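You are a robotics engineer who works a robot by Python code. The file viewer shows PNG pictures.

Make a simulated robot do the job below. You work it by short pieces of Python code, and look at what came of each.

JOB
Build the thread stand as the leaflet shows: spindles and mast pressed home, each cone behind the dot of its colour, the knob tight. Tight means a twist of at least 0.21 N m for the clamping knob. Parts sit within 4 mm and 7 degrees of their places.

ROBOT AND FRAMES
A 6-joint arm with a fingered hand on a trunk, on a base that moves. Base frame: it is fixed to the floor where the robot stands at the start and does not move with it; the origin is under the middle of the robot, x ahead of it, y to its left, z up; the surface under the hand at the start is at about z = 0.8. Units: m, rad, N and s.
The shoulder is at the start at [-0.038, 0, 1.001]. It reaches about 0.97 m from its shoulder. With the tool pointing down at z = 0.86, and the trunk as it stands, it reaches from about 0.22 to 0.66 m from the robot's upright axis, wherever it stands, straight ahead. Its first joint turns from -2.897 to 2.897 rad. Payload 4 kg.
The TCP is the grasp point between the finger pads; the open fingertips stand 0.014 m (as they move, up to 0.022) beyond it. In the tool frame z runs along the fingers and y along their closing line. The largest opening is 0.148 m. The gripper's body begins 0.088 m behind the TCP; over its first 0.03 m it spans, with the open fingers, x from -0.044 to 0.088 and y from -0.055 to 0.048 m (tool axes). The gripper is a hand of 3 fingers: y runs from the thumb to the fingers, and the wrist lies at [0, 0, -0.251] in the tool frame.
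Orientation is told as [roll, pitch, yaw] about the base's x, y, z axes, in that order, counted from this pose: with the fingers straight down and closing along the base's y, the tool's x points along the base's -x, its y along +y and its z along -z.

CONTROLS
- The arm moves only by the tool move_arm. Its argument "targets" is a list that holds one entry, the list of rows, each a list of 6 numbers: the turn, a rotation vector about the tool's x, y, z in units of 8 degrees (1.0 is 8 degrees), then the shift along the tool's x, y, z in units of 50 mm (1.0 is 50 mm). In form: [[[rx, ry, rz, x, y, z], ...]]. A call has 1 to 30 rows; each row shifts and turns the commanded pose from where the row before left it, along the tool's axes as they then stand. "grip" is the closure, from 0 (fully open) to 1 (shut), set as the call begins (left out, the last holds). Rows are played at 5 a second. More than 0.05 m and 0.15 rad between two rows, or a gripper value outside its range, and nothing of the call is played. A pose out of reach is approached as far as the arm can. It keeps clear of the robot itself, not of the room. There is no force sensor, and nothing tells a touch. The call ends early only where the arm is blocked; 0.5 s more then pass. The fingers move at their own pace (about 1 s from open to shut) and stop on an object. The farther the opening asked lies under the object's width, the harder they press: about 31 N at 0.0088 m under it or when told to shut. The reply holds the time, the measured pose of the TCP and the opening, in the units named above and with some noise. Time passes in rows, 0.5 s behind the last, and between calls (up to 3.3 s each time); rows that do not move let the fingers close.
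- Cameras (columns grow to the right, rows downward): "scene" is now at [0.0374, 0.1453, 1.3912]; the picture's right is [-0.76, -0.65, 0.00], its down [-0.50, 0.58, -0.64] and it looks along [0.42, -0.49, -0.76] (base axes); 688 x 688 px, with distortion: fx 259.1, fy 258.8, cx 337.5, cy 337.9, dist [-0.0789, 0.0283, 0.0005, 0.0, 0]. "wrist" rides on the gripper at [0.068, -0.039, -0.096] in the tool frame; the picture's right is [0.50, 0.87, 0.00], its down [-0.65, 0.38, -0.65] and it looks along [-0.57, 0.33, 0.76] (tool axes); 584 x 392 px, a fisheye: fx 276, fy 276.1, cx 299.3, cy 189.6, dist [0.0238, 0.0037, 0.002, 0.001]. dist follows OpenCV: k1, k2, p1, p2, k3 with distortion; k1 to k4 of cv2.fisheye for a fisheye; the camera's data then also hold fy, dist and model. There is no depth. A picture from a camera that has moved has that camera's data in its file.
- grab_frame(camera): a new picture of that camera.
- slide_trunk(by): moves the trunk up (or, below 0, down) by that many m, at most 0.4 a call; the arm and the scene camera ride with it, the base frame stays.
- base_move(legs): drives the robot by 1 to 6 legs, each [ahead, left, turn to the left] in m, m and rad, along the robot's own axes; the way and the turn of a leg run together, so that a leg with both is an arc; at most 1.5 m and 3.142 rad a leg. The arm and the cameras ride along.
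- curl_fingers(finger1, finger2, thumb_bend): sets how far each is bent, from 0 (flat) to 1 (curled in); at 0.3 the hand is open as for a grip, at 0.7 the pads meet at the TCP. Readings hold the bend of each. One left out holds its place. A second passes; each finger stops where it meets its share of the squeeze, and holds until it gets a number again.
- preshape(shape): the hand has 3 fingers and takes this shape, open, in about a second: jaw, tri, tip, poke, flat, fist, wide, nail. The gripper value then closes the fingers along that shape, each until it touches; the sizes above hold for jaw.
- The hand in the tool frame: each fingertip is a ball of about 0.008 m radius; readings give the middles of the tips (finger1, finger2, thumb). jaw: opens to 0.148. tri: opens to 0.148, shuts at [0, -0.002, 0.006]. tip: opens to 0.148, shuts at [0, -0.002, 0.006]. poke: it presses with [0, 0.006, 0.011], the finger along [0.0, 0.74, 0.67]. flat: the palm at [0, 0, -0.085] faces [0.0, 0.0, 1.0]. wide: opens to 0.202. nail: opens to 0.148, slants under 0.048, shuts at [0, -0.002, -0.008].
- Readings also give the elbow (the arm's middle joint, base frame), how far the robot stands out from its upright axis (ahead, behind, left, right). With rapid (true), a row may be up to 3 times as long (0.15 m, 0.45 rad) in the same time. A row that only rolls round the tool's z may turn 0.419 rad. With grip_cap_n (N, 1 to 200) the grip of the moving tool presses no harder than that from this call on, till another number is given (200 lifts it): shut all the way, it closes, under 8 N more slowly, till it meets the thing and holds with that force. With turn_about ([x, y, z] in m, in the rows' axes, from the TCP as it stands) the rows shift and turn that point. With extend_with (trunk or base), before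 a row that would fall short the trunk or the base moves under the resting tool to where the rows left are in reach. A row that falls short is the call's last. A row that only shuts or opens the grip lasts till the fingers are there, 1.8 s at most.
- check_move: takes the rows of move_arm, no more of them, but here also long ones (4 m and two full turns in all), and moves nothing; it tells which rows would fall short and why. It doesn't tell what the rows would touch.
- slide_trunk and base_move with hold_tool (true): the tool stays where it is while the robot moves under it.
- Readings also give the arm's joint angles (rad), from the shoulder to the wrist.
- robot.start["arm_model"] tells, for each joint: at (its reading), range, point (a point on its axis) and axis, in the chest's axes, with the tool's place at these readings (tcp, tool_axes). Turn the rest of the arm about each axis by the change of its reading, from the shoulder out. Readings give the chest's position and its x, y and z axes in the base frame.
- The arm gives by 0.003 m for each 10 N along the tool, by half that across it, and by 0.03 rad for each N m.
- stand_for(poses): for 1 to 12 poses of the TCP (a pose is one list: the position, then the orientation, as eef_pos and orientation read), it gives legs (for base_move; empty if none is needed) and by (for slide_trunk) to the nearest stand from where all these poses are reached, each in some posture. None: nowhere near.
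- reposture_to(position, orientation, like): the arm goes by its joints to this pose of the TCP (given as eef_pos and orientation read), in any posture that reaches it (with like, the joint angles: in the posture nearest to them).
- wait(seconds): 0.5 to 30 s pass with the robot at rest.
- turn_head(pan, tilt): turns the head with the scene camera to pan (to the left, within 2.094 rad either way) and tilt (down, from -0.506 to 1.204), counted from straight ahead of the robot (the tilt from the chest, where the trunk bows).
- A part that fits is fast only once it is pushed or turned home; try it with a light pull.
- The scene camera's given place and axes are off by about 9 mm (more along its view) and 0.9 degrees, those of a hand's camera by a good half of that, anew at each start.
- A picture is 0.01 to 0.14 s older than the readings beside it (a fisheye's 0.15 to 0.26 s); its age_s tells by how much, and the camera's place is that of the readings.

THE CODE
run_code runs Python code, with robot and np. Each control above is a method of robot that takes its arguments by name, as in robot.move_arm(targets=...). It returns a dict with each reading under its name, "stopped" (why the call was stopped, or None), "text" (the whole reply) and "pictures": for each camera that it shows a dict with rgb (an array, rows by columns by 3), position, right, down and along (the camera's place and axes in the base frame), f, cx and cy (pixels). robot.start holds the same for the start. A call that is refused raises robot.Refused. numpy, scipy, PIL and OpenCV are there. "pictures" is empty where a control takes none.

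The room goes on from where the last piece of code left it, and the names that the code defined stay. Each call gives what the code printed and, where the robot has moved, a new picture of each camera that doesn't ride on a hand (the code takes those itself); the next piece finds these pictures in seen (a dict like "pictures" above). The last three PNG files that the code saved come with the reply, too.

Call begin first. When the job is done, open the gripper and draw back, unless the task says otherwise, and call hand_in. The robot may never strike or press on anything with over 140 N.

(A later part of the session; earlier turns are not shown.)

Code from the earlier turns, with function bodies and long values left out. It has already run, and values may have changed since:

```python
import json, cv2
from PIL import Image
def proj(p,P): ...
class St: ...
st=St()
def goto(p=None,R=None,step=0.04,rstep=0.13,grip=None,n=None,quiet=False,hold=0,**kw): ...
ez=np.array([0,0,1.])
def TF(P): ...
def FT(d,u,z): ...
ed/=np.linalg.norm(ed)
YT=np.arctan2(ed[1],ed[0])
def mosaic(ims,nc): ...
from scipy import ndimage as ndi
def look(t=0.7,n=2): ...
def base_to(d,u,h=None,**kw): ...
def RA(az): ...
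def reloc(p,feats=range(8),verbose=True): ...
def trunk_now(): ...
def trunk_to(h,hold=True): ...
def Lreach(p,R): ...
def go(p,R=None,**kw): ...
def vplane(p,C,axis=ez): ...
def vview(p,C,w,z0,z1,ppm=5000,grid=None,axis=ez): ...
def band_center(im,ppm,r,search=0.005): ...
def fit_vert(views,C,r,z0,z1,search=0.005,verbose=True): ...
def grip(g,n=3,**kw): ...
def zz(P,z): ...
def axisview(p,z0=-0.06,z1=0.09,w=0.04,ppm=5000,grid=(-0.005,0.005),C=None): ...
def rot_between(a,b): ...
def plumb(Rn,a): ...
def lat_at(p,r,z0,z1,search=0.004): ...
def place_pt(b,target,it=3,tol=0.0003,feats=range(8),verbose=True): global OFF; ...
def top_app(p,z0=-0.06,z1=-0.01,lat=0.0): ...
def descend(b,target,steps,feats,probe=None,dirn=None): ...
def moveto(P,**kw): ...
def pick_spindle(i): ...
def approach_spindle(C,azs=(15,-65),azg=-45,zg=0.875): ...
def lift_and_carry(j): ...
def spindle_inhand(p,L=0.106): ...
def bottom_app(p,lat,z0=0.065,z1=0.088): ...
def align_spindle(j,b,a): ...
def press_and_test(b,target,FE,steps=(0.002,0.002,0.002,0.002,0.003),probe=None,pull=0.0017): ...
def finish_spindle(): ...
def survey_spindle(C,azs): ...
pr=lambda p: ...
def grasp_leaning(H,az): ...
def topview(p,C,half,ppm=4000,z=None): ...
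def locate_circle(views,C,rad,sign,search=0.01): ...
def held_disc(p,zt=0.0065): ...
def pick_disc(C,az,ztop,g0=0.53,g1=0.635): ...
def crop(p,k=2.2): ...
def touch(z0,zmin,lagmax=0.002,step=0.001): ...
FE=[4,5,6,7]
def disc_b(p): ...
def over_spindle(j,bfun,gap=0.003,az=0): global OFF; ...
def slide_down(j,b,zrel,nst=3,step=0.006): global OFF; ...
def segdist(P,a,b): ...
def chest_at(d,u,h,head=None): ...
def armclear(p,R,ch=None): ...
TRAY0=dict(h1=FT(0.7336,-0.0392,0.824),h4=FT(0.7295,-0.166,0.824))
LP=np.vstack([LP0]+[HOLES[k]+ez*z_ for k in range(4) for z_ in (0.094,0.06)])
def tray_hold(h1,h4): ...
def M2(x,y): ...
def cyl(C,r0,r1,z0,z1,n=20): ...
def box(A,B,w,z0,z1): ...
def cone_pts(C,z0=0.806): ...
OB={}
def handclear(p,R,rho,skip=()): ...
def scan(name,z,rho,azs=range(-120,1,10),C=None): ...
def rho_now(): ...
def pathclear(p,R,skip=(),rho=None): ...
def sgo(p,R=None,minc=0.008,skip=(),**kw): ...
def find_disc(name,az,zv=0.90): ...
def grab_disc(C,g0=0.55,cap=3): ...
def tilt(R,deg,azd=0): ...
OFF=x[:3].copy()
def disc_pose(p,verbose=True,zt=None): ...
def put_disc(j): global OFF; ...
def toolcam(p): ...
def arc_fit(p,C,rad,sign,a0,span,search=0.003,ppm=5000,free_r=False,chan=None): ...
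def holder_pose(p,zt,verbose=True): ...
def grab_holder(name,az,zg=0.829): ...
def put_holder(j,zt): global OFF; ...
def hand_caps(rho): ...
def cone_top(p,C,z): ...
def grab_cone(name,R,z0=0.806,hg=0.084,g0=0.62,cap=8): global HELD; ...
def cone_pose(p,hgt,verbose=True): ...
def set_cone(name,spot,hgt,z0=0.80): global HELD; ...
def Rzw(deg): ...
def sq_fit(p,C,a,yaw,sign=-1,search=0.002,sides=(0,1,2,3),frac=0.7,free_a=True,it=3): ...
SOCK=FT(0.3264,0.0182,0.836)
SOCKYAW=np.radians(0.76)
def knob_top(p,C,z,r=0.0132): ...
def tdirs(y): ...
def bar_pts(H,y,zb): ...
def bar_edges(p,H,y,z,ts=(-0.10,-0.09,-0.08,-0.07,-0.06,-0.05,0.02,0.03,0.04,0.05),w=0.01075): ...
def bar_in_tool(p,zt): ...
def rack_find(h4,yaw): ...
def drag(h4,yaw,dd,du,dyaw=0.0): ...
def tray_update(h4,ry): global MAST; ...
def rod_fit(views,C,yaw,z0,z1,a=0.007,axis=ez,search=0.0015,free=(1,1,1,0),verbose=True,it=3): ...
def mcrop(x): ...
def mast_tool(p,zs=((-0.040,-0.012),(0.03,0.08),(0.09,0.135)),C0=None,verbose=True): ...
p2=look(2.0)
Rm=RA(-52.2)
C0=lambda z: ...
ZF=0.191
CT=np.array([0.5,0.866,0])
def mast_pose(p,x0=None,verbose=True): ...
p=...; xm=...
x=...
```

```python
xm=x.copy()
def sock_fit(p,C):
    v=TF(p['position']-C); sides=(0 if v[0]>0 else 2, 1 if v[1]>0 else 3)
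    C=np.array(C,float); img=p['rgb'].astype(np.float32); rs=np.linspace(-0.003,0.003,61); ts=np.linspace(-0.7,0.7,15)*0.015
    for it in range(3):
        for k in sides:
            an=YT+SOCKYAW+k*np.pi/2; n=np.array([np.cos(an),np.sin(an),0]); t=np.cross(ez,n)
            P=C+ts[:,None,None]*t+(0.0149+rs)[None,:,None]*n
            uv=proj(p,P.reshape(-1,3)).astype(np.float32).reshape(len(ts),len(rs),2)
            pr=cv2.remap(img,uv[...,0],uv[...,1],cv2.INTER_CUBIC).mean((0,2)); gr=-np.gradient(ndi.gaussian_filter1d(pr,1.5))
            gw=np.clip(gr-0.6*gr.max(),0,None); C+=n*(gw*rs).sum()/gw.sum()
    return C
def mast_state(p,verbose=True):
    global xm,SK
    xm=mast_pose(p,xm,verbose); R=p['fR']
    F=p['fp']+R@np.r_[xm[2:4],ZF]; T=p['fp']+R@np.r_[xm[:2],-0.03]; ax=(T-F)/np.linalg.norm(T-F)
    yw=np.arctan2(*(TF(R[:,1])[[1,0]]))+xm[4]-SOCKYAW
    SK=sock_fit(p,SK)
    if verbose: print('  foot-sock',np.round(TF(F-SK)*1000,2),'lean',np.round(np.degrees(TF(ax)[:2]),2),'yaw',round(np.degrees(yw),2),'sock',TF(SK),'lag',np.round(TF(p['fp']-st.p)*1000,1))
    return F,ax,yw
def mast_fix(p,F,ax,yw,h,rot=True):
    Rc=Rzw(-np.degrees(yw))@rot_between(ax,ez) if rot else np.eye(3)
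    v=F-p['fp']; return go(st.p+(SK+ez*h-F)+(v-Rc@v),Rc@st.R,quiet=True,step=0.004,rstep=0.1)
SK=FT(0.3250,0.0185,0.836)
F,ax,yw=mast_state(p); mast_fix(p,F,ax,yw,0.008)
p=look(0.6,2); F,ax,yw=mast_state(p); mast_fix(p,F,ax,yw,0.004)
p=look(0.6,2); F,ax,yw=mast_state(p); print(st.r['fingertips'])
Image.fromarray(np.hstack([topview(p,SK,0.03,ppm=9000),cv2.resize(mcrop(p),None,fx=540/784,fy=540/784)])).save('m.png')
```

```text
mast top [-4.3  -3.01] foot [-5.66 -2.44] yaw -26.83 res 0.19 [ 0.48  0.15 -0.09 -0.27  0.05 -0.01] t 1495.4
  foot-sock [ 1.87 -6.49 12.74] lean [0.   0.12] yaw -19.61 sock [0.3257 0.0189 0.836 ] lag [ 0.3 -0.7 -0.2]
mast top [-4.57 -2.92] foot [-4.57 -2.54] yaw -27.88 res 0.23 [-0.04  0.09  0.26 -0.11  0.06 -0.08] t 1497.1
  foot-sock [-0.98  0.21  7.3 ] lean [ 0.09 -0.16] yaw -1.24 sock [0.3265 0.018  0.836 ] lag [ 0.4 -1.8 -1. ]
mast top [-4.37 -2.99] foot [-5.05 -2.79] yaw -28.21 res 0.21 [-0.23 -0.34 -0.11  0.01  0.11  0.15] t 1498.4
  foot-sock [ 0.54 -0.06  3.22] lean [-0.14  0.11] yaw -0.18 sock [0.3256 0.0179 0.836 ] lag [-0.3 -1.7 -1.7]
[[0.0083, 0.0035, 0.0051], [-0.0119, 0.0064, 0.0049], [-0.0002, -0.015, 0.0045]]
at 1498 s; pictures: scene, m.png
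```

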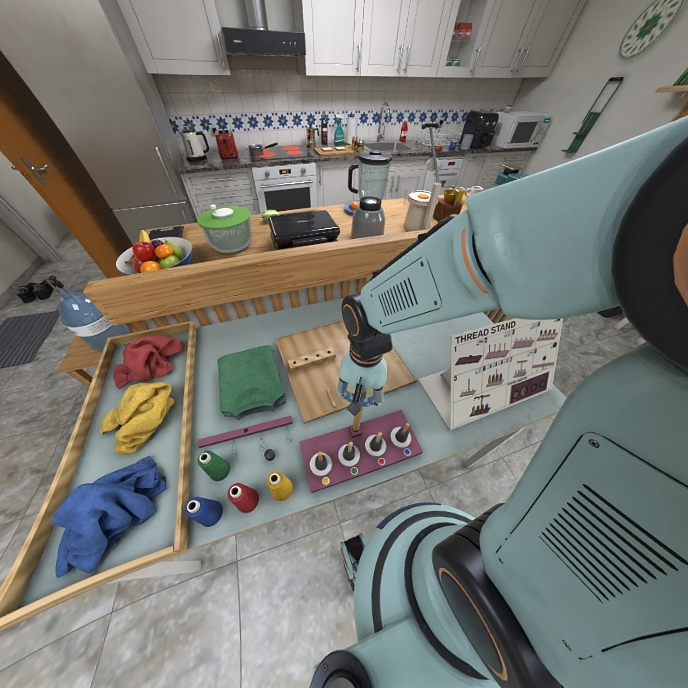

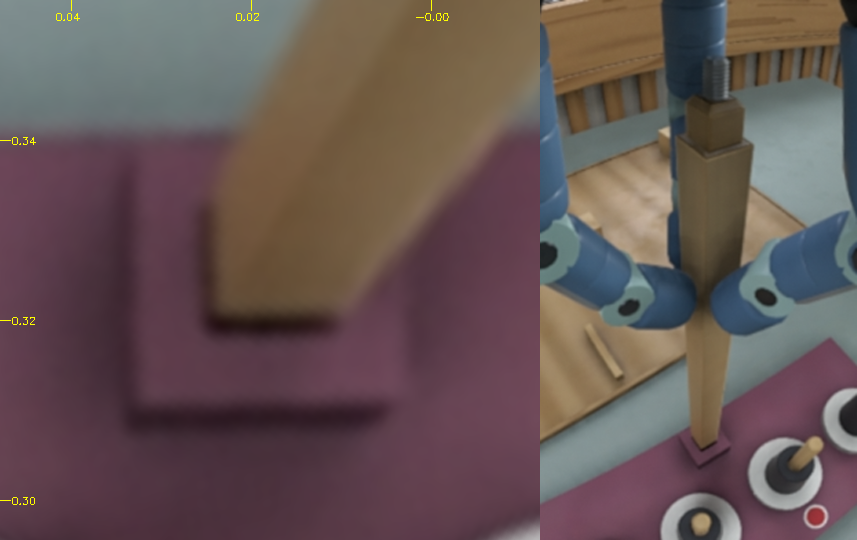

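```python
def top_img(p): return axisview(p,-0.085,-0.02,w=0.04,ppm=5000,grid=None)
def mk_probe(p):
    im=top_img(p); c=int(100+5000*(-(xm[:2]@CT[:2])*0)); 
    T=im[70:230,85:160].copy()
    def f(q):
        r=cv2.matchTemplate(top_img(q),T,cv2.TM_CCOEFF_NORMED); i,j=np.unravel_index(r.argmax(),r.shape); return 'slip up %.1f side %.1f (%.2f)'%((70-i)/5,(j-85)/5,r.max())
    return f
probe=mk_probe(p)
def mstep(dz,lat=None):
    goto(st.p-ez*dz+(0 if lat is None else lat),quiet=True,step=0.002); p=look(0.5,1)
    print('cmd',round(st.p[2],4),'z',round(p['fp'][2],4),'foot',round((p['fp'][2]-ZF-0.836)*1000,1),'lag',np.round(TF(p['fp']-st.p)*1000,1),probe(p),[t[2] for t in st.r['fingertips']],st.r['stopped'] or ''); return p
ps=[mstep(0.002,-ed*0.0004)]
for i in range(4):
    ps.append(mstep(0.002))
    if (ps[-1]['fp']-st.p)[2]>0.0005: break
Image.fromarray(mosaic([topview(x,SK,0.025,ppm=7000) for x in ps],5)).save('m.png')
```

```text
cmd 1.03 z 1.0293 foot 2.3 lag [-1.  -1.  -0.7] slip up 0.0 side 0.0 (1.00) [0.0051, 0.0049, 0.0045] 
cmd 1.028 z 1.0269 foot -0.1 lag [-0.1 -1.6 -1.1] slip up 0.0 side 0.0 (0.99) [0.0051, 0.0049, 0.0045] 
cmd 1.026 z 1.0247 foot -2.3 lag [-0.1 -1.6 -1.3] slip up 0.2 side -0.2 (0.99) [0.0051, 0.0049, 0.0045] 
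cmd 1.024 z 1.0231 foot -3.9 lag [ 0.4 -1.5 -0.8] slip up 0.2 side 0.0 (0.98) [0.0051, 0.0049, 0.0045] 
cmd 1.022 z 1.021 foot -6.0 lag [ 0.1 -1.4 -1. ] slip up 0.2 side -0.2 (0.97) [0.0051, 0.0049, 0.0045]
at 1504 s; pictures: scene, m.png
```

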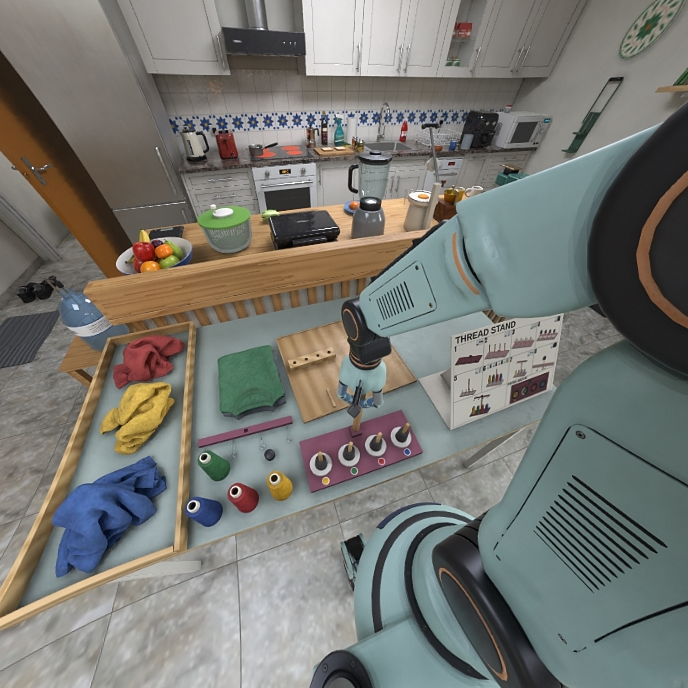

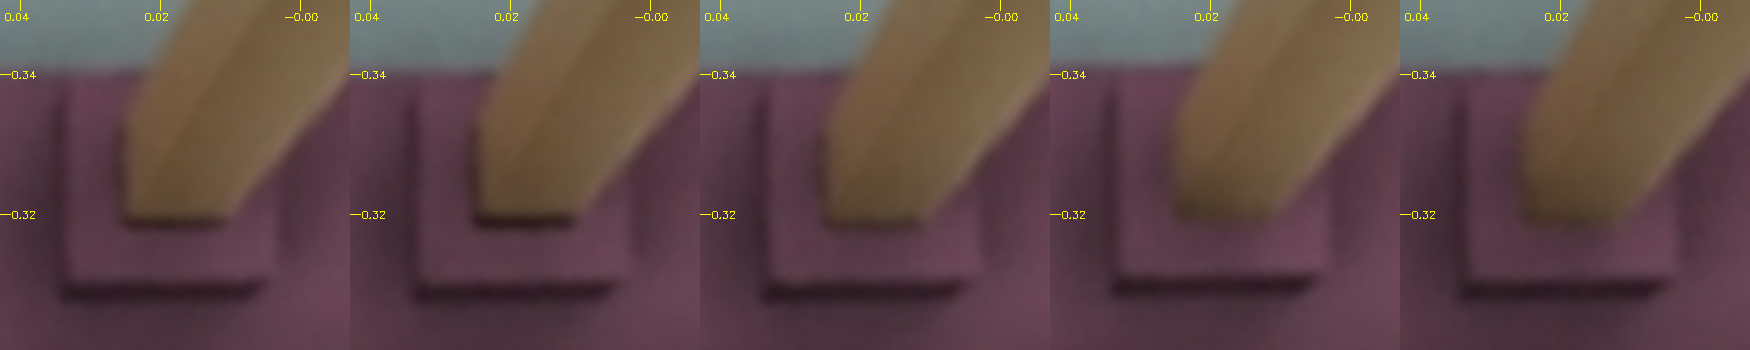

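```python
ps=[]
for i in range(16):
    ps.append(mstep(0.002))
    sl=float(probe(ps[-1]).split()[2])
    if (ps[-1]['fp']-st.p)[2]>0.001 or sl>1.5: break
Image.fromarray(mosaic([mcrop(x) for x in (ps[0],ps[-1])],2)).save('m.png')
```

```text
cmd 1.02 z 1.0198 foot -7.2 lag [-0.4 -1.4 -0.2] slip up 0.2 side -0.2 (0.97) [0.0051, 0.0049, 0.0045] 
cmd 1.018 z 1.0181 foot -8.9 lag [ 0.5 -0.5  0.2] slip up 0.2 side -0.2 (0.96) [0.0051, 0.0049, 0.0045] 
cmd 1.016 z 1.016 foot -11.0 lag [ 0.6 -0.7 -0. ] slip up 0.2 side -0.2 (0.95) [0.0051, 0.0049, 0.0045] 
cmd 1.014 z 1.0139 foot -13.1 lag [ 0.3 -1.3 -0.1] slip up 0.2 side 0.0 (0.95) [0.0051, 0.0049, 0.0045] 
cmd 1.012 z 1.0107 foot -16.3 lag [ 0.2 -0.6 -1.2] slip up 0.2 side -0.2 (0.93) [0.0051, 0.0049, 0.0045] 
cmd 1.01 z 1.0088 foot -18.2 lag [-0.3  0.1 -1.2] slip up 0.0 side -0.2 (0.92) [0.0051, 0.0049, 0.0045] 
cmd 1.008 z 1.0076 foot -19.4 lag [-0.7 -1.4 -0.4] slip up 0.0 side 0.0 (0.93) [0.0051, 0.0049, 0.0045] 
cmd 1.006 z 1.0054 foot -21.6 lag [-0.7 -1.4 -0.5] slip up 0.0 side 0.0 (0.93) [0.0051, 0.0049, 0.0045] 
cmd 1.004 z 1.0035 foot -23.5 lag [-0.3 -1.3 -0.4] slip up 0.0 side 0.0 (0.92) [0.0051, 0.0049, 0.0045] 
cmd 1.002 z 1.0018 foot -25.2 lag [-0.5 -1.2 -0.2] slip up 0.0 side 0.0 (0.92) [0.0051, 0.0049, 0.0045] 
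cmd 1.0 z 0.9999 foot -27.1 lag [-1.4 -0.5 -0.1] slip up 0.0 side 0.0 (0.92) [0.0051, 0.0049, 0.0045] 
cmd 0.998 z 0.9979 foot -29.1 lag [-0.1 -1.1 -0. ] slip up 0.0 side 0.0 (0.92) [0.0051, 0.0049, 0.0045] 
cmd 0.996 z 0.9968 foot -30.2 lag [-0.2 -1.5  0.9] slip up 1.0 side -0.4 (0.91) [0.0051, 0.0049, 0.0044] 
cmd 0.994 z 0.9964 foot -30.6 lag [ 0.5 -1.5  2.4] slip up 2.0 side -0.4 (0.93) [0.0051, 0.0049, 0.0044]
at 1518 s; pictures: scene, m.png
```

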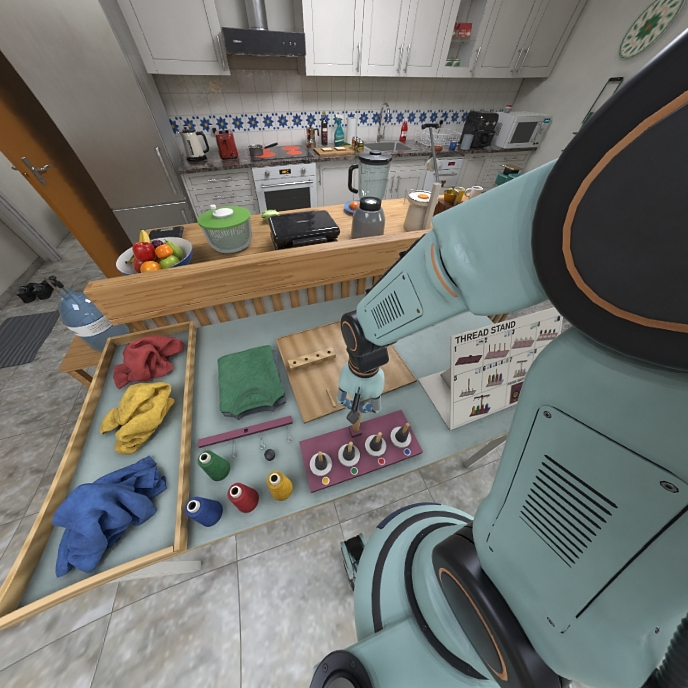

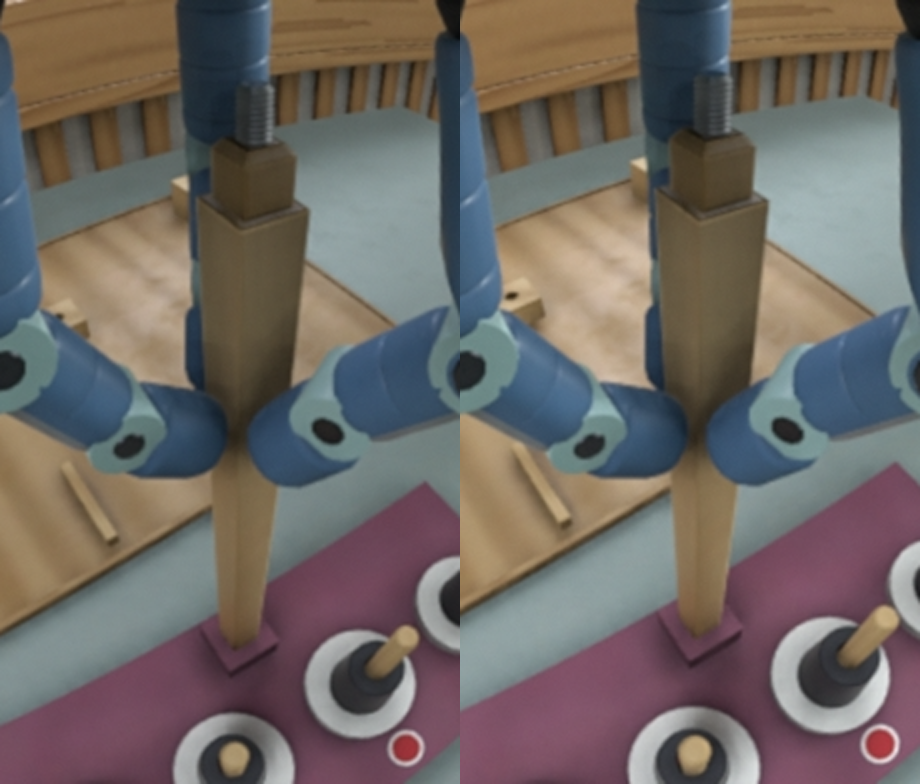

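```python
goto(st.p+ez*0.002,quiet=True)
grip(0.70,n=4,grip_cap_n=200); HELD=[]
p=look(); Cm,y,a=rod_fit([p],zz(SK,1.025),SOCKYAW,-0.015,0.015); print(np.round(p['fR'].T@(Cm-p['fp'])*1000,2))
moveto(zz(SK,0.992),step=0.003); p=look(); Cm,y,a=rod_fit([p],zz(SK,1.025),SOCKYAW,-0.015,0.015)
def mast_img(p): return vview(p,zz(SK,1.05),0.04,1.025,1.08,ppm=8000)
Tm=mast_img(p)[90:340,90:230].copy(); pref=p
def mast_dz(q):
    r=cv2.matchTemplate(mast_img(q),Tm,cv2.TM_CCOEFF_NORMED); i,j=np.unravel_index(r.argmax(),r.shape); return (90-i)/8,(j-90)/8,round(float(r.max()),2)
def pstep(dz):
    goto(st.p-ez*dz,quiet=True,step=0.002); p=look(0.5,1)
    print('cmd',round(st.p[2],4),'z',round(p['fp'][2],4),'eef',p['tp'][2],'lag',np.round(TF(p['fp']-st.p)*1000,1),'mast dz,side',mast_dz(p),st.r['stopped'] or ''); return p
l0=(p['fp']-st.p)[2]; ps=[p]
for i in range(14):
    ps.append(pstep(0.002))
    if (ps[-1]['fp']-st.p)[2]-l0>0.0085 or st.r['stopped']: break
Image.fromarray(mosaic([mcrop(x) for x in (ps[0],ps[len(ps)//2],ps[-1])],3)).save('m.png')
```

```text
grip 0.7 open 0.0438 tips [ 26.2  14.5   5.9 -26.   15.1   6.1  -0.1 -30.3   6. ] stop None
rod [0.3268 0.0185 1.025 ] yaw 2.3 w 14.0 res [ 0.  0. -0.] W [1.  0.9 1. ]
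[ -5.42  -1.85 -29.39]
rod [0.3271 0.0178 1.025 ] yaw 1.63 w 14.0 res [ 0.  0. -0.] W [1.  0.5 1. ]
cmd 0.9903 z 0.9904 eef 0.9914 lag [-0.1 -1.9  0. ] mast dz,side (np.float64(0.625), np.float64(0.0), 0.94) 
cmd 0.9883 z 0.9876 eef 0.9878 lag [-0.3 -1.8 -0.8] mast dz,side (np.float64(0.25), np.float64(0.125), 0.84) 
cmd 0.9863 z 0.9855 eef 0.9856 lag [-0.5 -1.8 -0.9] mast dz,side (np.float64(-1.875), np.float64(0.125), 0.72) 
cmd 0.9843 z 0.9834 eef 0.9826 lag [-0.7 -1.8 -1. ] mast dz,side (np.float64(-4.0), np.float64(0.25), 0.63) 
cmd 0.9823 z 0.9812 eef 0.9806 lag [-0.8 -1.8 -1.2] mast dz,side (np.float64(-6.25), np.float64(0.25), 0.58) 
cmd 0.9803 z 0.9795 eef 0.9796 lag [-0.6 -1.7 -0.9] mast dz,side (np.float64(-8.0), np.float64(0.125), 0.53) 
cmd 0.9783 z 0.9774 eef 0.9774 lag [-0.7 -1.7 -0.9] mast dz,side (np.float64(-10.0), np.float64(0.25), 0.51) 
cmd 0.9763 z 0.9767 eef 0.9767 lag [-0.5 -1.7  0.4] mast dz,side (np.float64(-10.625), np.float64(0.125), 0.48) 
cmd 0.9743 z 0.9758 eef 0.9752 lag [-0.2 -1.7  1.5] mast dz,side (np.float64(-11.5), np.float64(0.0), 0.45) 
cmd 0.9723 z 0.9752 eef 0.9747 lag [-0.1 -1.6  2.8] mast dz,side (np.float64(-12.375), np.float64(-2.625), 0.43) 
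cmd 0.9703 z 0.9751 eef 0.9753 lag [-0.7 -1.1  4.8] mast dz,side (np.float64(-12.5), np.float64(-2.75), 0.42) 
cmd 0.9683 z 0.9749 eef 0.9752 lag [ 0.5 -1.2  6.6] mast dz,side (np.float64(-12.5), np.float64(-3.125), 0.42) 
cmd 0.9663 z 0.9742 eef 0.9746 lag [ 1.4 -1.1  7.9] mast dz,side (np.float64(-12.5), np.float64(-3.375), 0.39)
at 1536 s; pictures: scene, m.png
```

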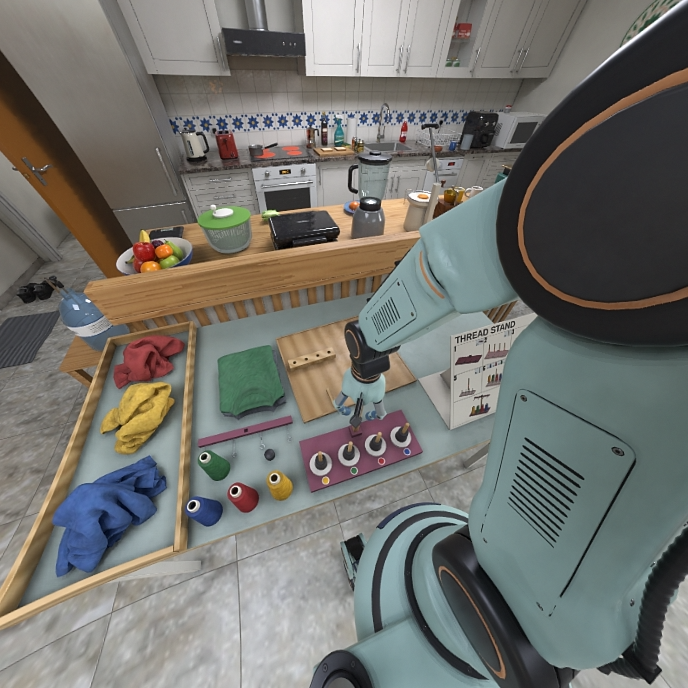

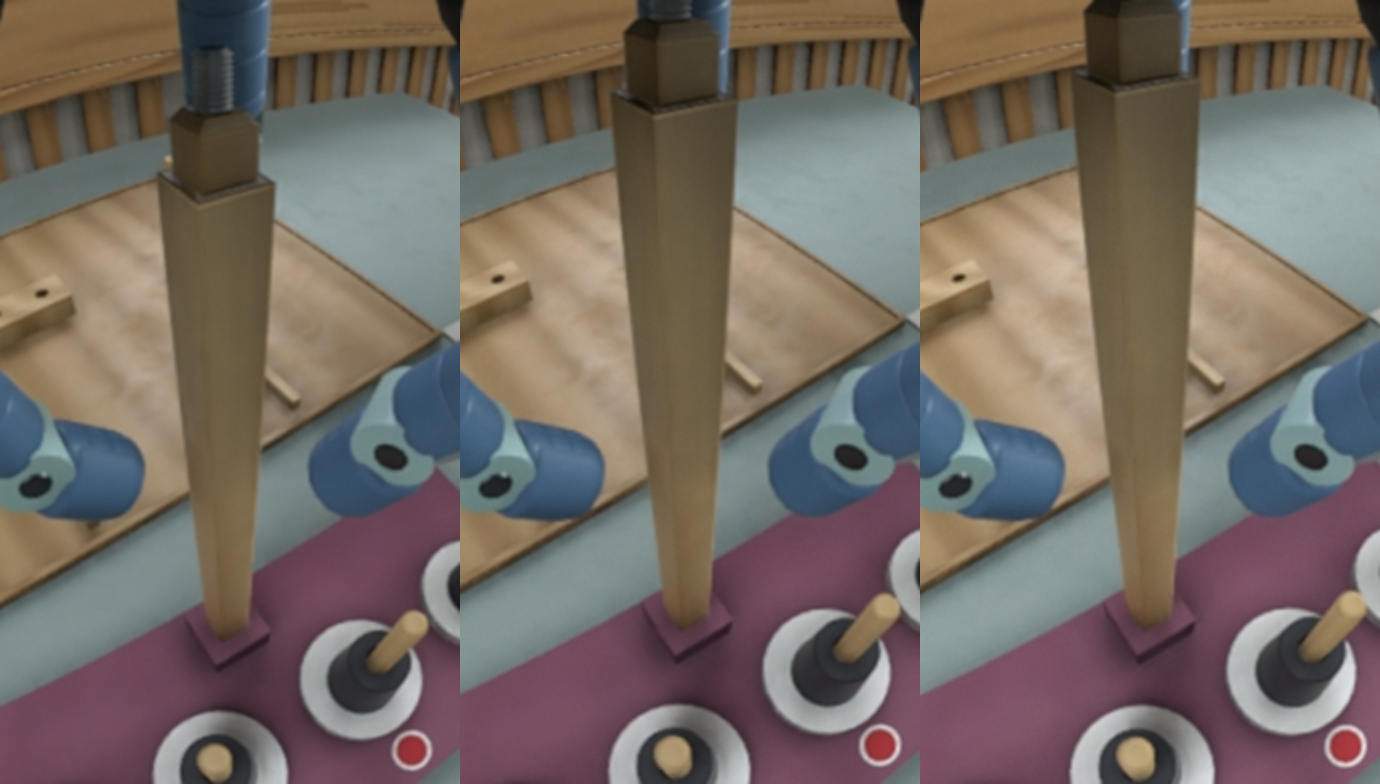

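```python
def shoulder_z(p,C=None,z=1.046,rng=0.008):
    """height of the top edge of the mast's two near faces"""
    C=SK if C is None else C; img=p['rgb'].astype(np.float32); out=[]
    a,b=tdirs(SOCKYAW); v=p['position']-C
    for n,t in ((a*np.sign(v@a),b),(b*np.sign(v@b),a)):
        zs=np.linspace(z-rng,z+rng,161); P=zz(C,0)+n*0.007+np.linspace(-0.004,0.004,9)[:,None,None]*t+zs[None,:,None]*ez
        uv=proj(p,P.reshape(-1,3)).astype(np.float32).reshape(9,161,2)
        pr=cv2.remap(img,uv[...,0],uv[...,1],cv2.INTER_CUBIC).mean((0,2)); gr=-np.gradient(ndi.gaussian_filter1d(pr,1.5))
        gw=np.clip(gr-0.6*gr.max(),0,None); out.append(round(float((gw*zs).sum()/gw.sum()),4))
    return out
Cs=FT(0.3268,0.018,1.03)
for q in ps: print(round(q['fp'][2],4),shoulder_z(q,Cs))
Image.fromarray(np.hstack([vview(q,Cs,0.028,1.025,1.075,ppm=8000,grid=(0,)) for q in (ps[0],ps[6],ps[8],ps[9],ps[10],ps[11],ps[12],ps[13])])).save('m.png')
```

```text
0.991 [1.0444, 1.0439]
0.9904 [1.0453, 1.0446]
0.9876 [1.0453, 1.0449]
0.9855 [1.045, 1.0448]
0.9834 [1.045, 1.0447]
0.9812 [1.0451, 1.0445]
0.9795 [1.0447, 1.0443]
0.9774 [1.0442, 1.0442]
0.9767 [1.045, 1.0446]
0.9758 [1.0452, 1.0447]
0.9752 [1.045, 1.0445]
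0.9751 [1.0452, 1.0446]
0.9749 [1.0456, 1.0446]
0.9742 [1.0451, 1.0442]
at 1536 s; pictures: m.png
```

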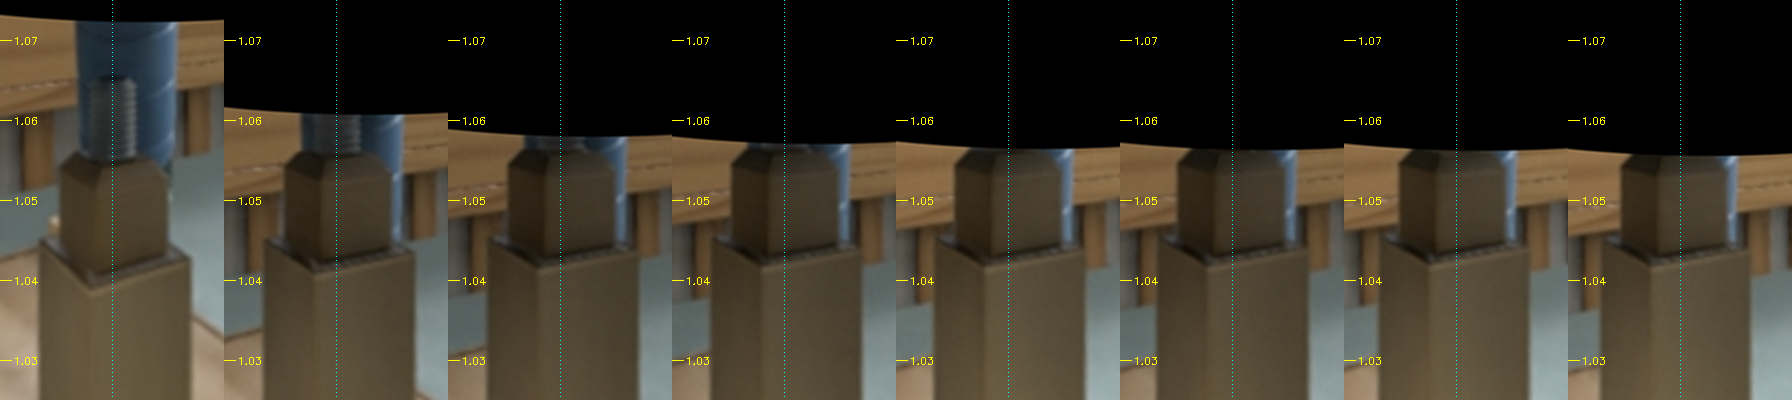

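```python
def pstep(dz):
    goto(st.p-ez*dz,quiet=True,step=0.002); p=look(0.5,1)
    print('cmd',round(st.p[2],4),'z',round(p['fp'][2],4),'eef',p['tp'][2],'lag',np.round(TF(p['fp']-st.p)*1000,1),'shoulder',shoulder_z(p,Cs,1.043),st.r['stopped'] or ''); return p
ps2=[]
for i in range(5):
    ps2.append(pstep(0.0015))
    if st.r['stopped']: break
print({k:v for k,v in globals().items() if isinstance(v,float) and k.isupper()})
```

```text
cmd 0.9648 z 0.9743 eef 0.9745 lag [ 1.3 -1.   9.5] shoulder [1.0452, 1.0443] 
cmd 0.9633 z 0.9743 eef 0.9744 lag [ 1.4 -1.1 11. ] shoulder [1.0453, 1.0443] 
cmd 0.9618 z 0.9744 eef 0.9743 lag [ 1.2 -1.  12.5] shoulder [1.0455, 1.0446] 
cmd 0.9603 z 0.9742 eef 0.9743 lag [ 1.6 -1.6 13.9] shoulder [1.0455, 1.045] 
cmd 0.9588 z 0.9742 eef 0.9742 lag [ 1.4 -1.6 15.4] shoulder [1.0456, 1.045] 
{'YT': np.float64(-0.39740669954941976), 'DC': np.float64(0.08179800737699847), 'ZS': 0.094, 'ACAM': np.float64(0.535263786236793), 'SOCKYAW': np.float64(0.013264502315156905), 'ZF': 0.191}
at 1541 s; pictures: scene
```

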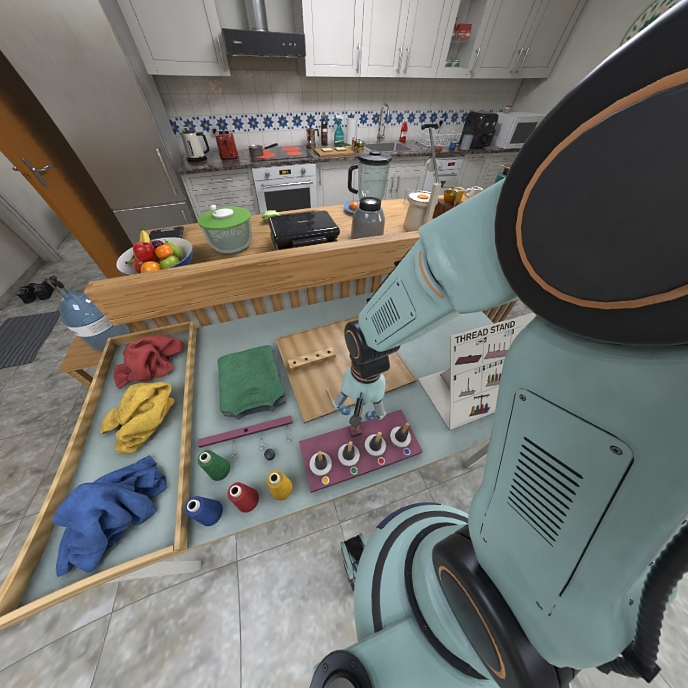

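```python
goto(zz(st.p,0.978),quiet=True,step=0.004); goto(zz(st.p,1.0),quiet=True,step=0.006)
Rm=RA(-60+0.76+30); go(st.p,Rm,quiet=True)
p=look(); Cs,y,a=rod_fit([p],zz(Cs,1.025),SOCKYAW,-0.015,0.015); t=p['fR'].T@(Cs-p['fp']); print(np.round(t*1000,2),shoulder_z(p,Cs,1.044))
want=np.array([-0.0013,-0.00075]); goto(st.p+p['fR']@np.r_[t[:2]-want,0],quiet=True)
p0=look(); print(shoulder_z(p0,Cs,1.044))
grip(1.0,n=7,grip_cap_n=10); p1=look(); l0=(p1['fp']-st.p)[2]; print('l0',l0,shoulder_z(p1,Cs,1.044))
ps3=[]
for i in range(4):
    ps3.append(pstep(-0.001))
    if (ps3[-1]['fp']-st.p)[2]-l0<-0.0016: break
Image.fromarray(mosaic([mcrop(x) for x in (p0,p1,ps3[-1])],3)).save('m.png')
```

```text
rod [0.327  0.0182 1.025 ] yaw 1.24 w 14.0 res [ 0.  0. -0.] W [1.  0.5 1. ]
[  0.6    1.2  -25.03] [1.0446, 1.0438]
[1.0458, 1.0455]
grip 1.0 open 0.0132 tips [  8.5   5.1   5.  -10.9   7.4   6.3  -0.1 -15.4   4.3] stop None
l0 -0.0010570053986923567 [1.0454, 1.0452]
cmd 1.001 z 0.9992 eef 0.9994 lag [ 0.1 -1.4 -1.8] shoulder [1.0451, 1.0453] 
cmd 1.002 z 0.9983 eef 0.9999 lag [-0.6 -1.8 -3.7] shoulder [1.0442, 1.0444]
at 1551 s; pictures: scene, m.png
```

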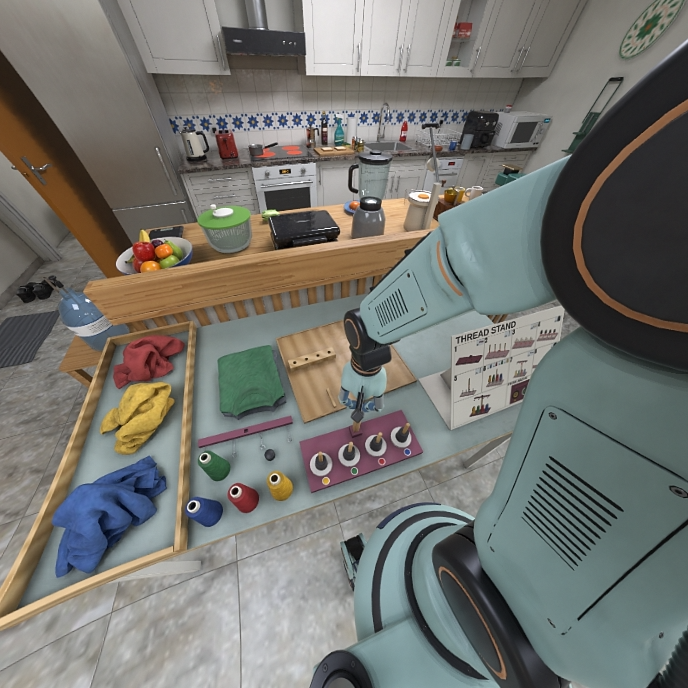

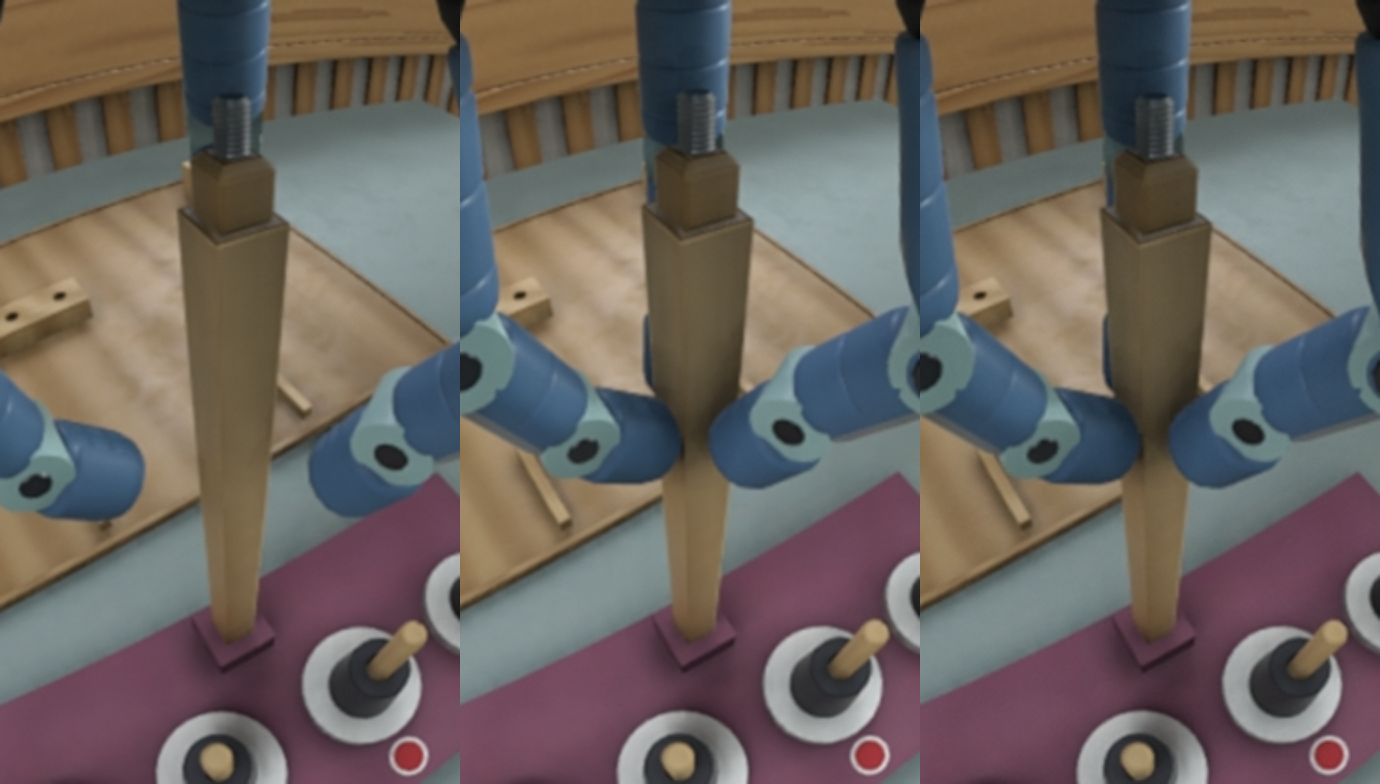

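```python
def sh_tool(p):
    z=np.mean(shoulder_z(p,Cs,1.046,0.008)); return z-p['fp'][2]
def pstep(dz,lat=None):
    goto(st.p-ez*dz+(0 if lat is None else lat),quiet=True,step=0.002); p=look(0.5,1); s_=sh_tool(p); x=reloc(p,FE,verbose=False); sk=sock_fit(p,SK)
    print('cmd',round(st.p[2],4),'z',round(p['fp'][2],4),'eef',p['tp'][2],'lag',np.round(TF(p['fp']-st.p)*1000,1),'sh-tcp',round(s_*1000,1),'sh fk',round(s_+p['fp'][2],4),'sh eef',round(s_+p['tp'][2],4),'off',None if x is None else np.round(TF(x[:3])*1000,1),st.r['stopped'] or ''); return p
for i in range(7):
    ps3.append(pstep(-0.001))
    if sh_tool(ps3[-1])+ps3[-1]['tp'][2]>1.0485: break
Image.fromarray(mosaic([mcrop(x) for x in (ps3[1],ps3[-2],ps3[-1])],3)).save('m.png')
```

```text
reloc: too few [(6, array([208.5191,  14.0673])), (7, array([153.3306,  59.8046]))]
cmd 1.003 z 0.9988 eef 1.0002 lag [ 0.4 -1.2 -4.2] sh-tcp 45.8 sh fk 1.0446 sh eef 1.046 off None 
reloc: too few [(6, array([208.1774,  14.5825])), (7, array([153.2996,  60.0176]))]
cmd 1.004 z 0.9997 eef 1.0004 lag [-0.8 -0.6 -4.3] sh-tcp 44.1 sh fk 1.0438 sh eef 1.0445 off None 
reloc: too few [(6, array([210.2705,  13.82  ])), (7, array([155.4969,  58.788 ]))]
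cmd 1.005 z 1.0031 eef 1.0037 lag [-0.6  0.5 -1.9] sh-tcp 45.0 sh fk 1.0482 sh eef 1.0487 off None
at 1554 s; pictures: scene, m.png
```

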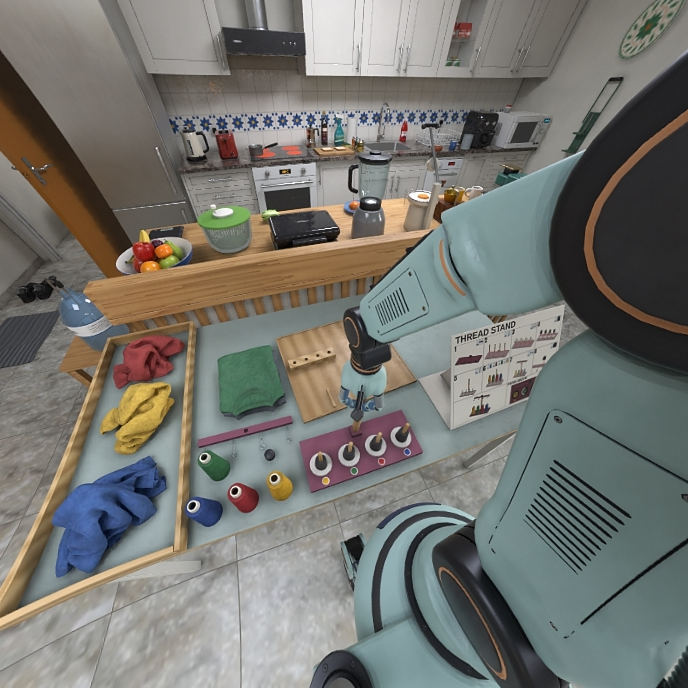

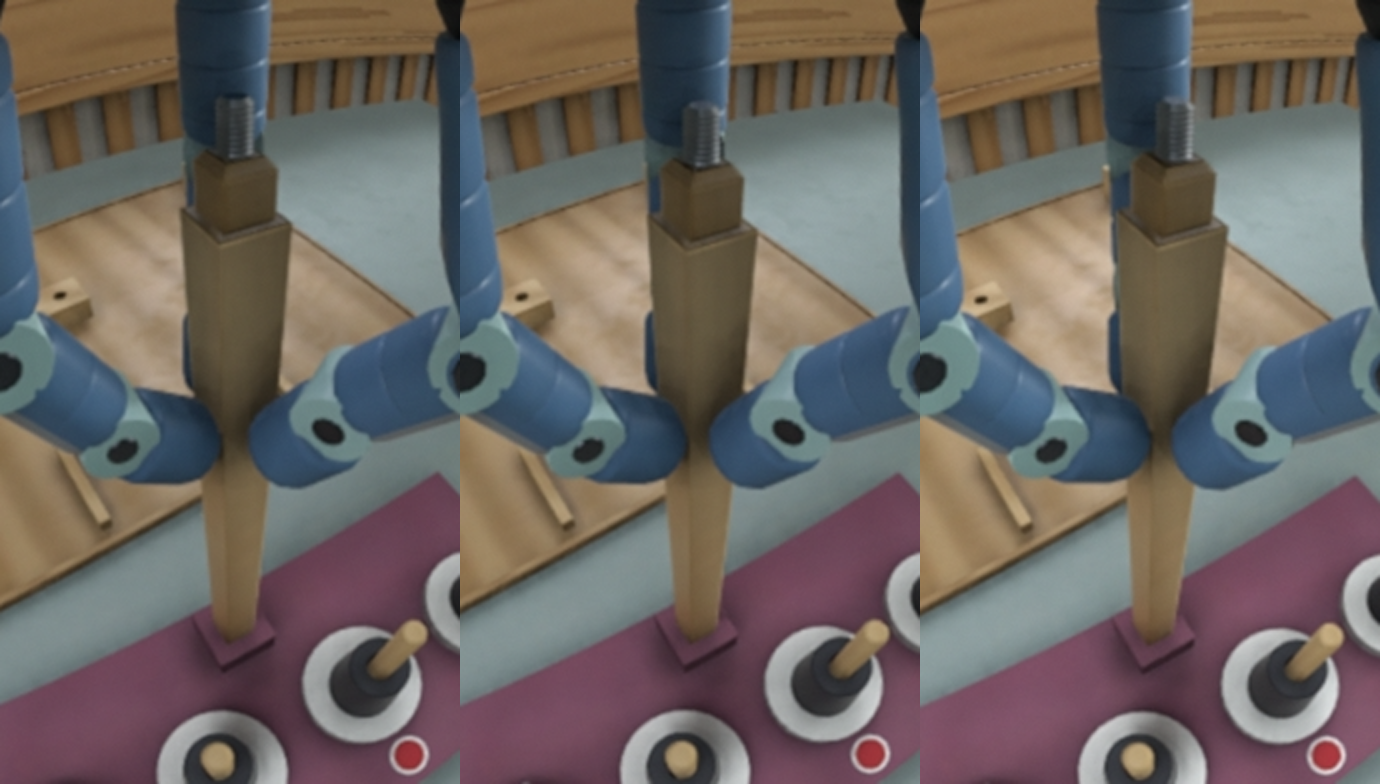

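```python
def pstep(dz,lat=None):
    goto(st.p-ez*dz+(0 if lat is None else lat),quiet=True,step=0.002); p=look(0.5,1); s_=sh_tool(p)
    print('cmd',round(st.p[2],4),'z',round(p['fp'][2],4),'eef',p['tp'][2],'lag',np.round(TF(p['fp']-st.p)*1000,1),'sh-tcp',round(s_*1000,1),'sh fk',round(s_+p['fp'][2],4),'sh eef',round(s_+p['tp'][2],4),st.r['stopped'] or ''); return p
for i in range(4): q=pstep(0.002)
goto(st.p+ez*0.001,quiet=True)
grip(0.70,n=4,grip_cap_n=200)
moveto(zz(Cs,0.982),step=0.004); p=look(); l0=(p['fp']-st.p)[2]; Cm,y,a=rod_fit([p],zz(Cs,1.02),SOCKYAW,-0.015,0.015)
for i in range(9):
    q=pstep(0.003)
    if (q['fp']-st.p)[2]-l0>0.0125 or st.r['stopped']: break
goto(zz(st.p,0.978),quiet=True,step=0.004); goto(zz(st.p,1.0),quiet=True,step=0.006)
p=look(); Cs,y,a=rod_fit([p],zz(Cs,1.025),SOCKYAW,-0.015,0.015); print(shoulder_z(p,Cs,1.044))
```

```text
cmd 1.003 z 1.0024 eef 1.0031 lag [ 0.1  0.5 -0.6] sh-tcp 45.3 sh fk 1.0477 sh eef 1.0484 
cmd 1.001 z 0.9998 eef 0.9995 lag [-1.   0.4 -1.2] sh-tcp 44.4 sh fk 1.0442 sh eef 1.0439 
cmd 0.999 z 0.9992 eef 0.9991 lag [-0.2  0.   0.2] sh-tcp 45.5 sh fk 1.0448 sh eef 1.0446 
cmd 0.997 z 0.9986 eef 0.9987 lag [-0.7  0.5  1.6] sh-tcp 45.5 sh fk 1.0442 sh eef 1.0442 
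grip 0.7 open 0.0456 tips [ 26.4  14.8   4.2 -25.9  14.9   5.6   0.  -30.1   6.1] stop None
rod [0.3263 0.0194 1.02  ] yaw 0.78 w 14.0 res [-0.  0.  0.] W [1.  0.7 1. ]
cmd 0.9806 z 0.9795 eef 0.9797 lag [-0.3  0.1 -1.1] sh-tcp 64.3 sh fk 1.0438 sh eef 1.044 
cmd 0.9776 z 0.9767 eef 0.9769 lag [-0.5  0.1 -0.9] sh-tcp 67.0 sh fk 1.0438 sh eef 1.0439 
cmd 0.9746 z 0.9754 eef 0.9755 lag [-0.1  0.1  0.8] sh-tcp 68.5 sh fk 1.0439 sh eef 1.044 
cmd 0.9716 z 0.9745 eef 0.975 lag [-0.3  0.1  2.9] sh-tcp 69.0 sh fk 1.0436 sh eef 1.044 
cmd 0.9686 z 0.9742 eef 0.9755 lag [-0.7 -2.2  5.6] sh-tcp 70.2 sh fk 1.0444 sh eef 1.0457 
cmd 0.9656 z 0.974 eef 0.9753 lag [ 0.1 -2.1  8.4] sh-tcp 70.5 sh fk 1.0446 sh eef 1.0458 
cmd 0.9626 z 0.9751 eef 0.9731 lag [ 2.4 -0.8 12.5] sh-tcp 70.8 sh fk 1.0459 sh eef 1.0439 
rod [0.329  0.0181 1.025 ] yaw 1.97 w 14.0 res [ 0.  0. -0.] W [1.  0.5 1. ]
[1.045, 1.0441]
at 1573 s; pictures: scene
```

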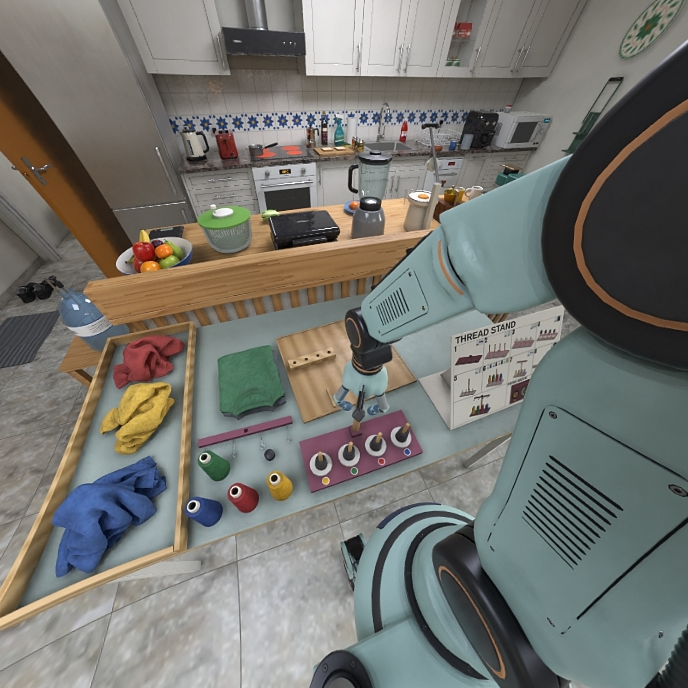

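```python
t=p['fR'].T@(Cs-p['fp']); want=np.array([-0.0025,-0.0013]); goto(st.p+p['fR']@np.r_[t[:2]-want,0],quiet=True)
grip(1.0,n=8,grip_cap_n=6); p1=look(); l0=(p1['fp']-st.p)[2]; print('l0',l0,p1['tp'][2],sh_tool(p1))
for i in range(3):
    q=pstep(-0.001)
for i in range(2): q=pstep(0.002)
grip(0.66,n=4,grip_cap_n=200)
p=look(); Cs,y,a=rod_fit([p],zz(Cs,1.025),SOCKYAW,-0.015,0.015); print(shoulder_z(p,Cs,1.044),TF(sock_fit(p,SK)))
for z in (0.87,0.92,0.97): rod_fit([p],zz(Cs,z),SOCKYAW,-0.015,0.015)
```

```text
grip 1.0 open 0.0146 tips [  9.8   5.8   5.3 -12.7   6.5   5.2  -0.1 -16.5   5.5] stop None
l0 -0.0003423667823377885 0.9999 0.044637162846658085
cmd 1.001 z 0.9997 eef 1.0002 lag [-0.4 -1.4 -1.3] sh-tcp 44.3 sh fk 1.044 sh eef 1.0445 
cmd 1.002 z 0.9999 eef 1.0008 lag [-0.4 -1.5 -2.1] sh-tcp 44.0 sh fk 1.0438 sh eef 1.0448 
cmd 1.003 z 1.0012 eef 1.0023 lag [-0.6 -0.7 -1.8] sh-tcp 42.5 sh fk 1.0438 sh eef 1.0448 
cmd 1.001 z 1.0004 eef 1.0001 lag [-0.1 -0.8 -0.6] sh-tcp 43.5 sh fk 1.0439 sh eef 1.0436 
cmd 0.999 z 1.0002 eef 0.9999 lag [-0.1 -0.4  1.2] sh-tcp 43.9 sh fk 1.0441 sh eef 1.0438 
grip 0.66 open 0.0505 tips [ 28.9  15.9   5.8 -29.5  17.9   5.5   0.4 -33.4   5.8] stop None
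rod [0.3278 0.0178 1.025 ] yaw 0.11 w 14.0 res [-0.  0. -0.] W [1.  0.4 1. ]
[1.0447, 1.0438] [0.3263 0.0182 0.836 ]
rod [0.3251 0.0189 0.87  ] yaw -1.42 w 14.0 res [0. 0. 0.] W [1.  0.3 1. ]
rod [0.3292 0.0169 0.92  ] yaw 0.34 w 14.0 res [ 0. -0.  0.] W [1. 1. 1.]
rod [0.3286 0.0173 0.97  ] yaw 0.71 w 14.0 res [-0. -0.  0.] W [1.  0.3 1. ]
at 1585 s; pictures: scene
```

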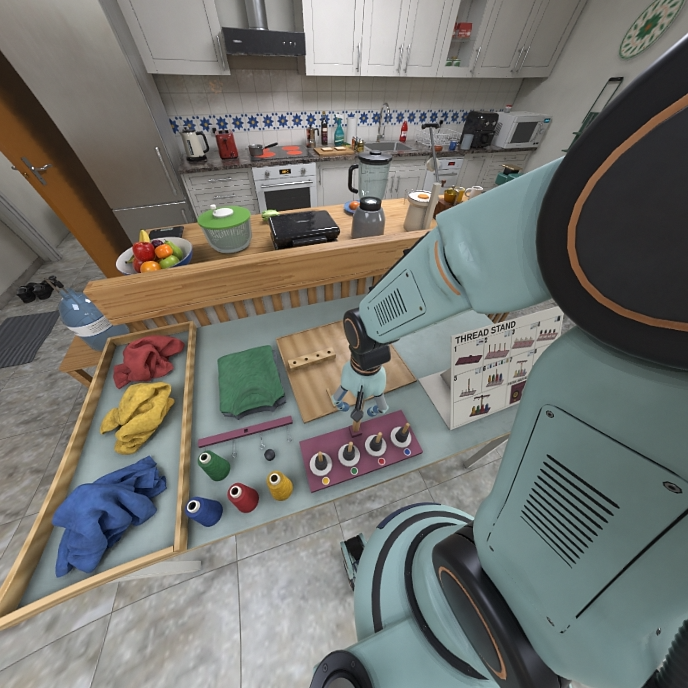

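```python
go(zz(st.p,1.12),step=0.02,quiet=True)
MS=FT(0.3268,0.0182,0.9); a_,b_=tdirs(SOCKYAW)
OB['mastS']=np.vstack([box(MS-a_*0.007,MS+a_*0.007,0.014,0.836,1.044),cyl(MS,0.006,0.003,1.044,1.067)])
LP0=LP.copy(); LP=np.vstack([LP0,OB['mastS'][::5]])
for (d,u) in [(0.11,-0.06),(0.11,-0.10),(0.11,-0.13)]:
    print(d,u,[armclear(FT(a,b,z),RA(-90),chest_at(d,u,-0.03))[0] for a,b,z in [(0.6227,0.0106,0.825),(0.68,0.0,0.825),(0.7,-0.08,0.825),(0.7295,-0.166,0.825),(0.7295,-0.12,0.89)]])
print([TF(x) for x in TRAY0] if not isinstance(TRAY0,dict) else {k:TF(v) for k,v in TRAY0.items()})
```

```text
0.11 -0.06 ['L 0.563 e 0.0000 clear 0.076', 'L 0.618 e 0.0000 clear 0.046', 'L 0.635 e 0.0000 clear 0.051', 'L 0.672 e 0.0000 clear 0.058', 'L 0.680 e 0.0000 clear 0.053']
0.11 -0.1 ['L 0.570 e 0.0000 clear 0.089', 'L 0.623 e 0.0000 clear 0.062', 'L 0.635 e 0.0000 clear 0.074', 'L 0.667 e 0.0000 clear 0.073', 'L 0.677 e 0.0000 clear 0.078']
0.11 -0.13 ['L 0.576 e 0.0000 clear 0.101', 'L 0.629 e 0.0000 clear 0.076', 'L 0.637 e 0.0000 clear 0.091', 'L 0.665 e 0.0000 clear 0.062', 'L 0.677 e 0.0000 clear 0.088']
{'h1': array([ 0.7336, -0.0392,  0.824 ]), 'h4': array([ 0.7295, -0.166 ,  0.824 ])}
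at 1587 s; pictures: scene
```

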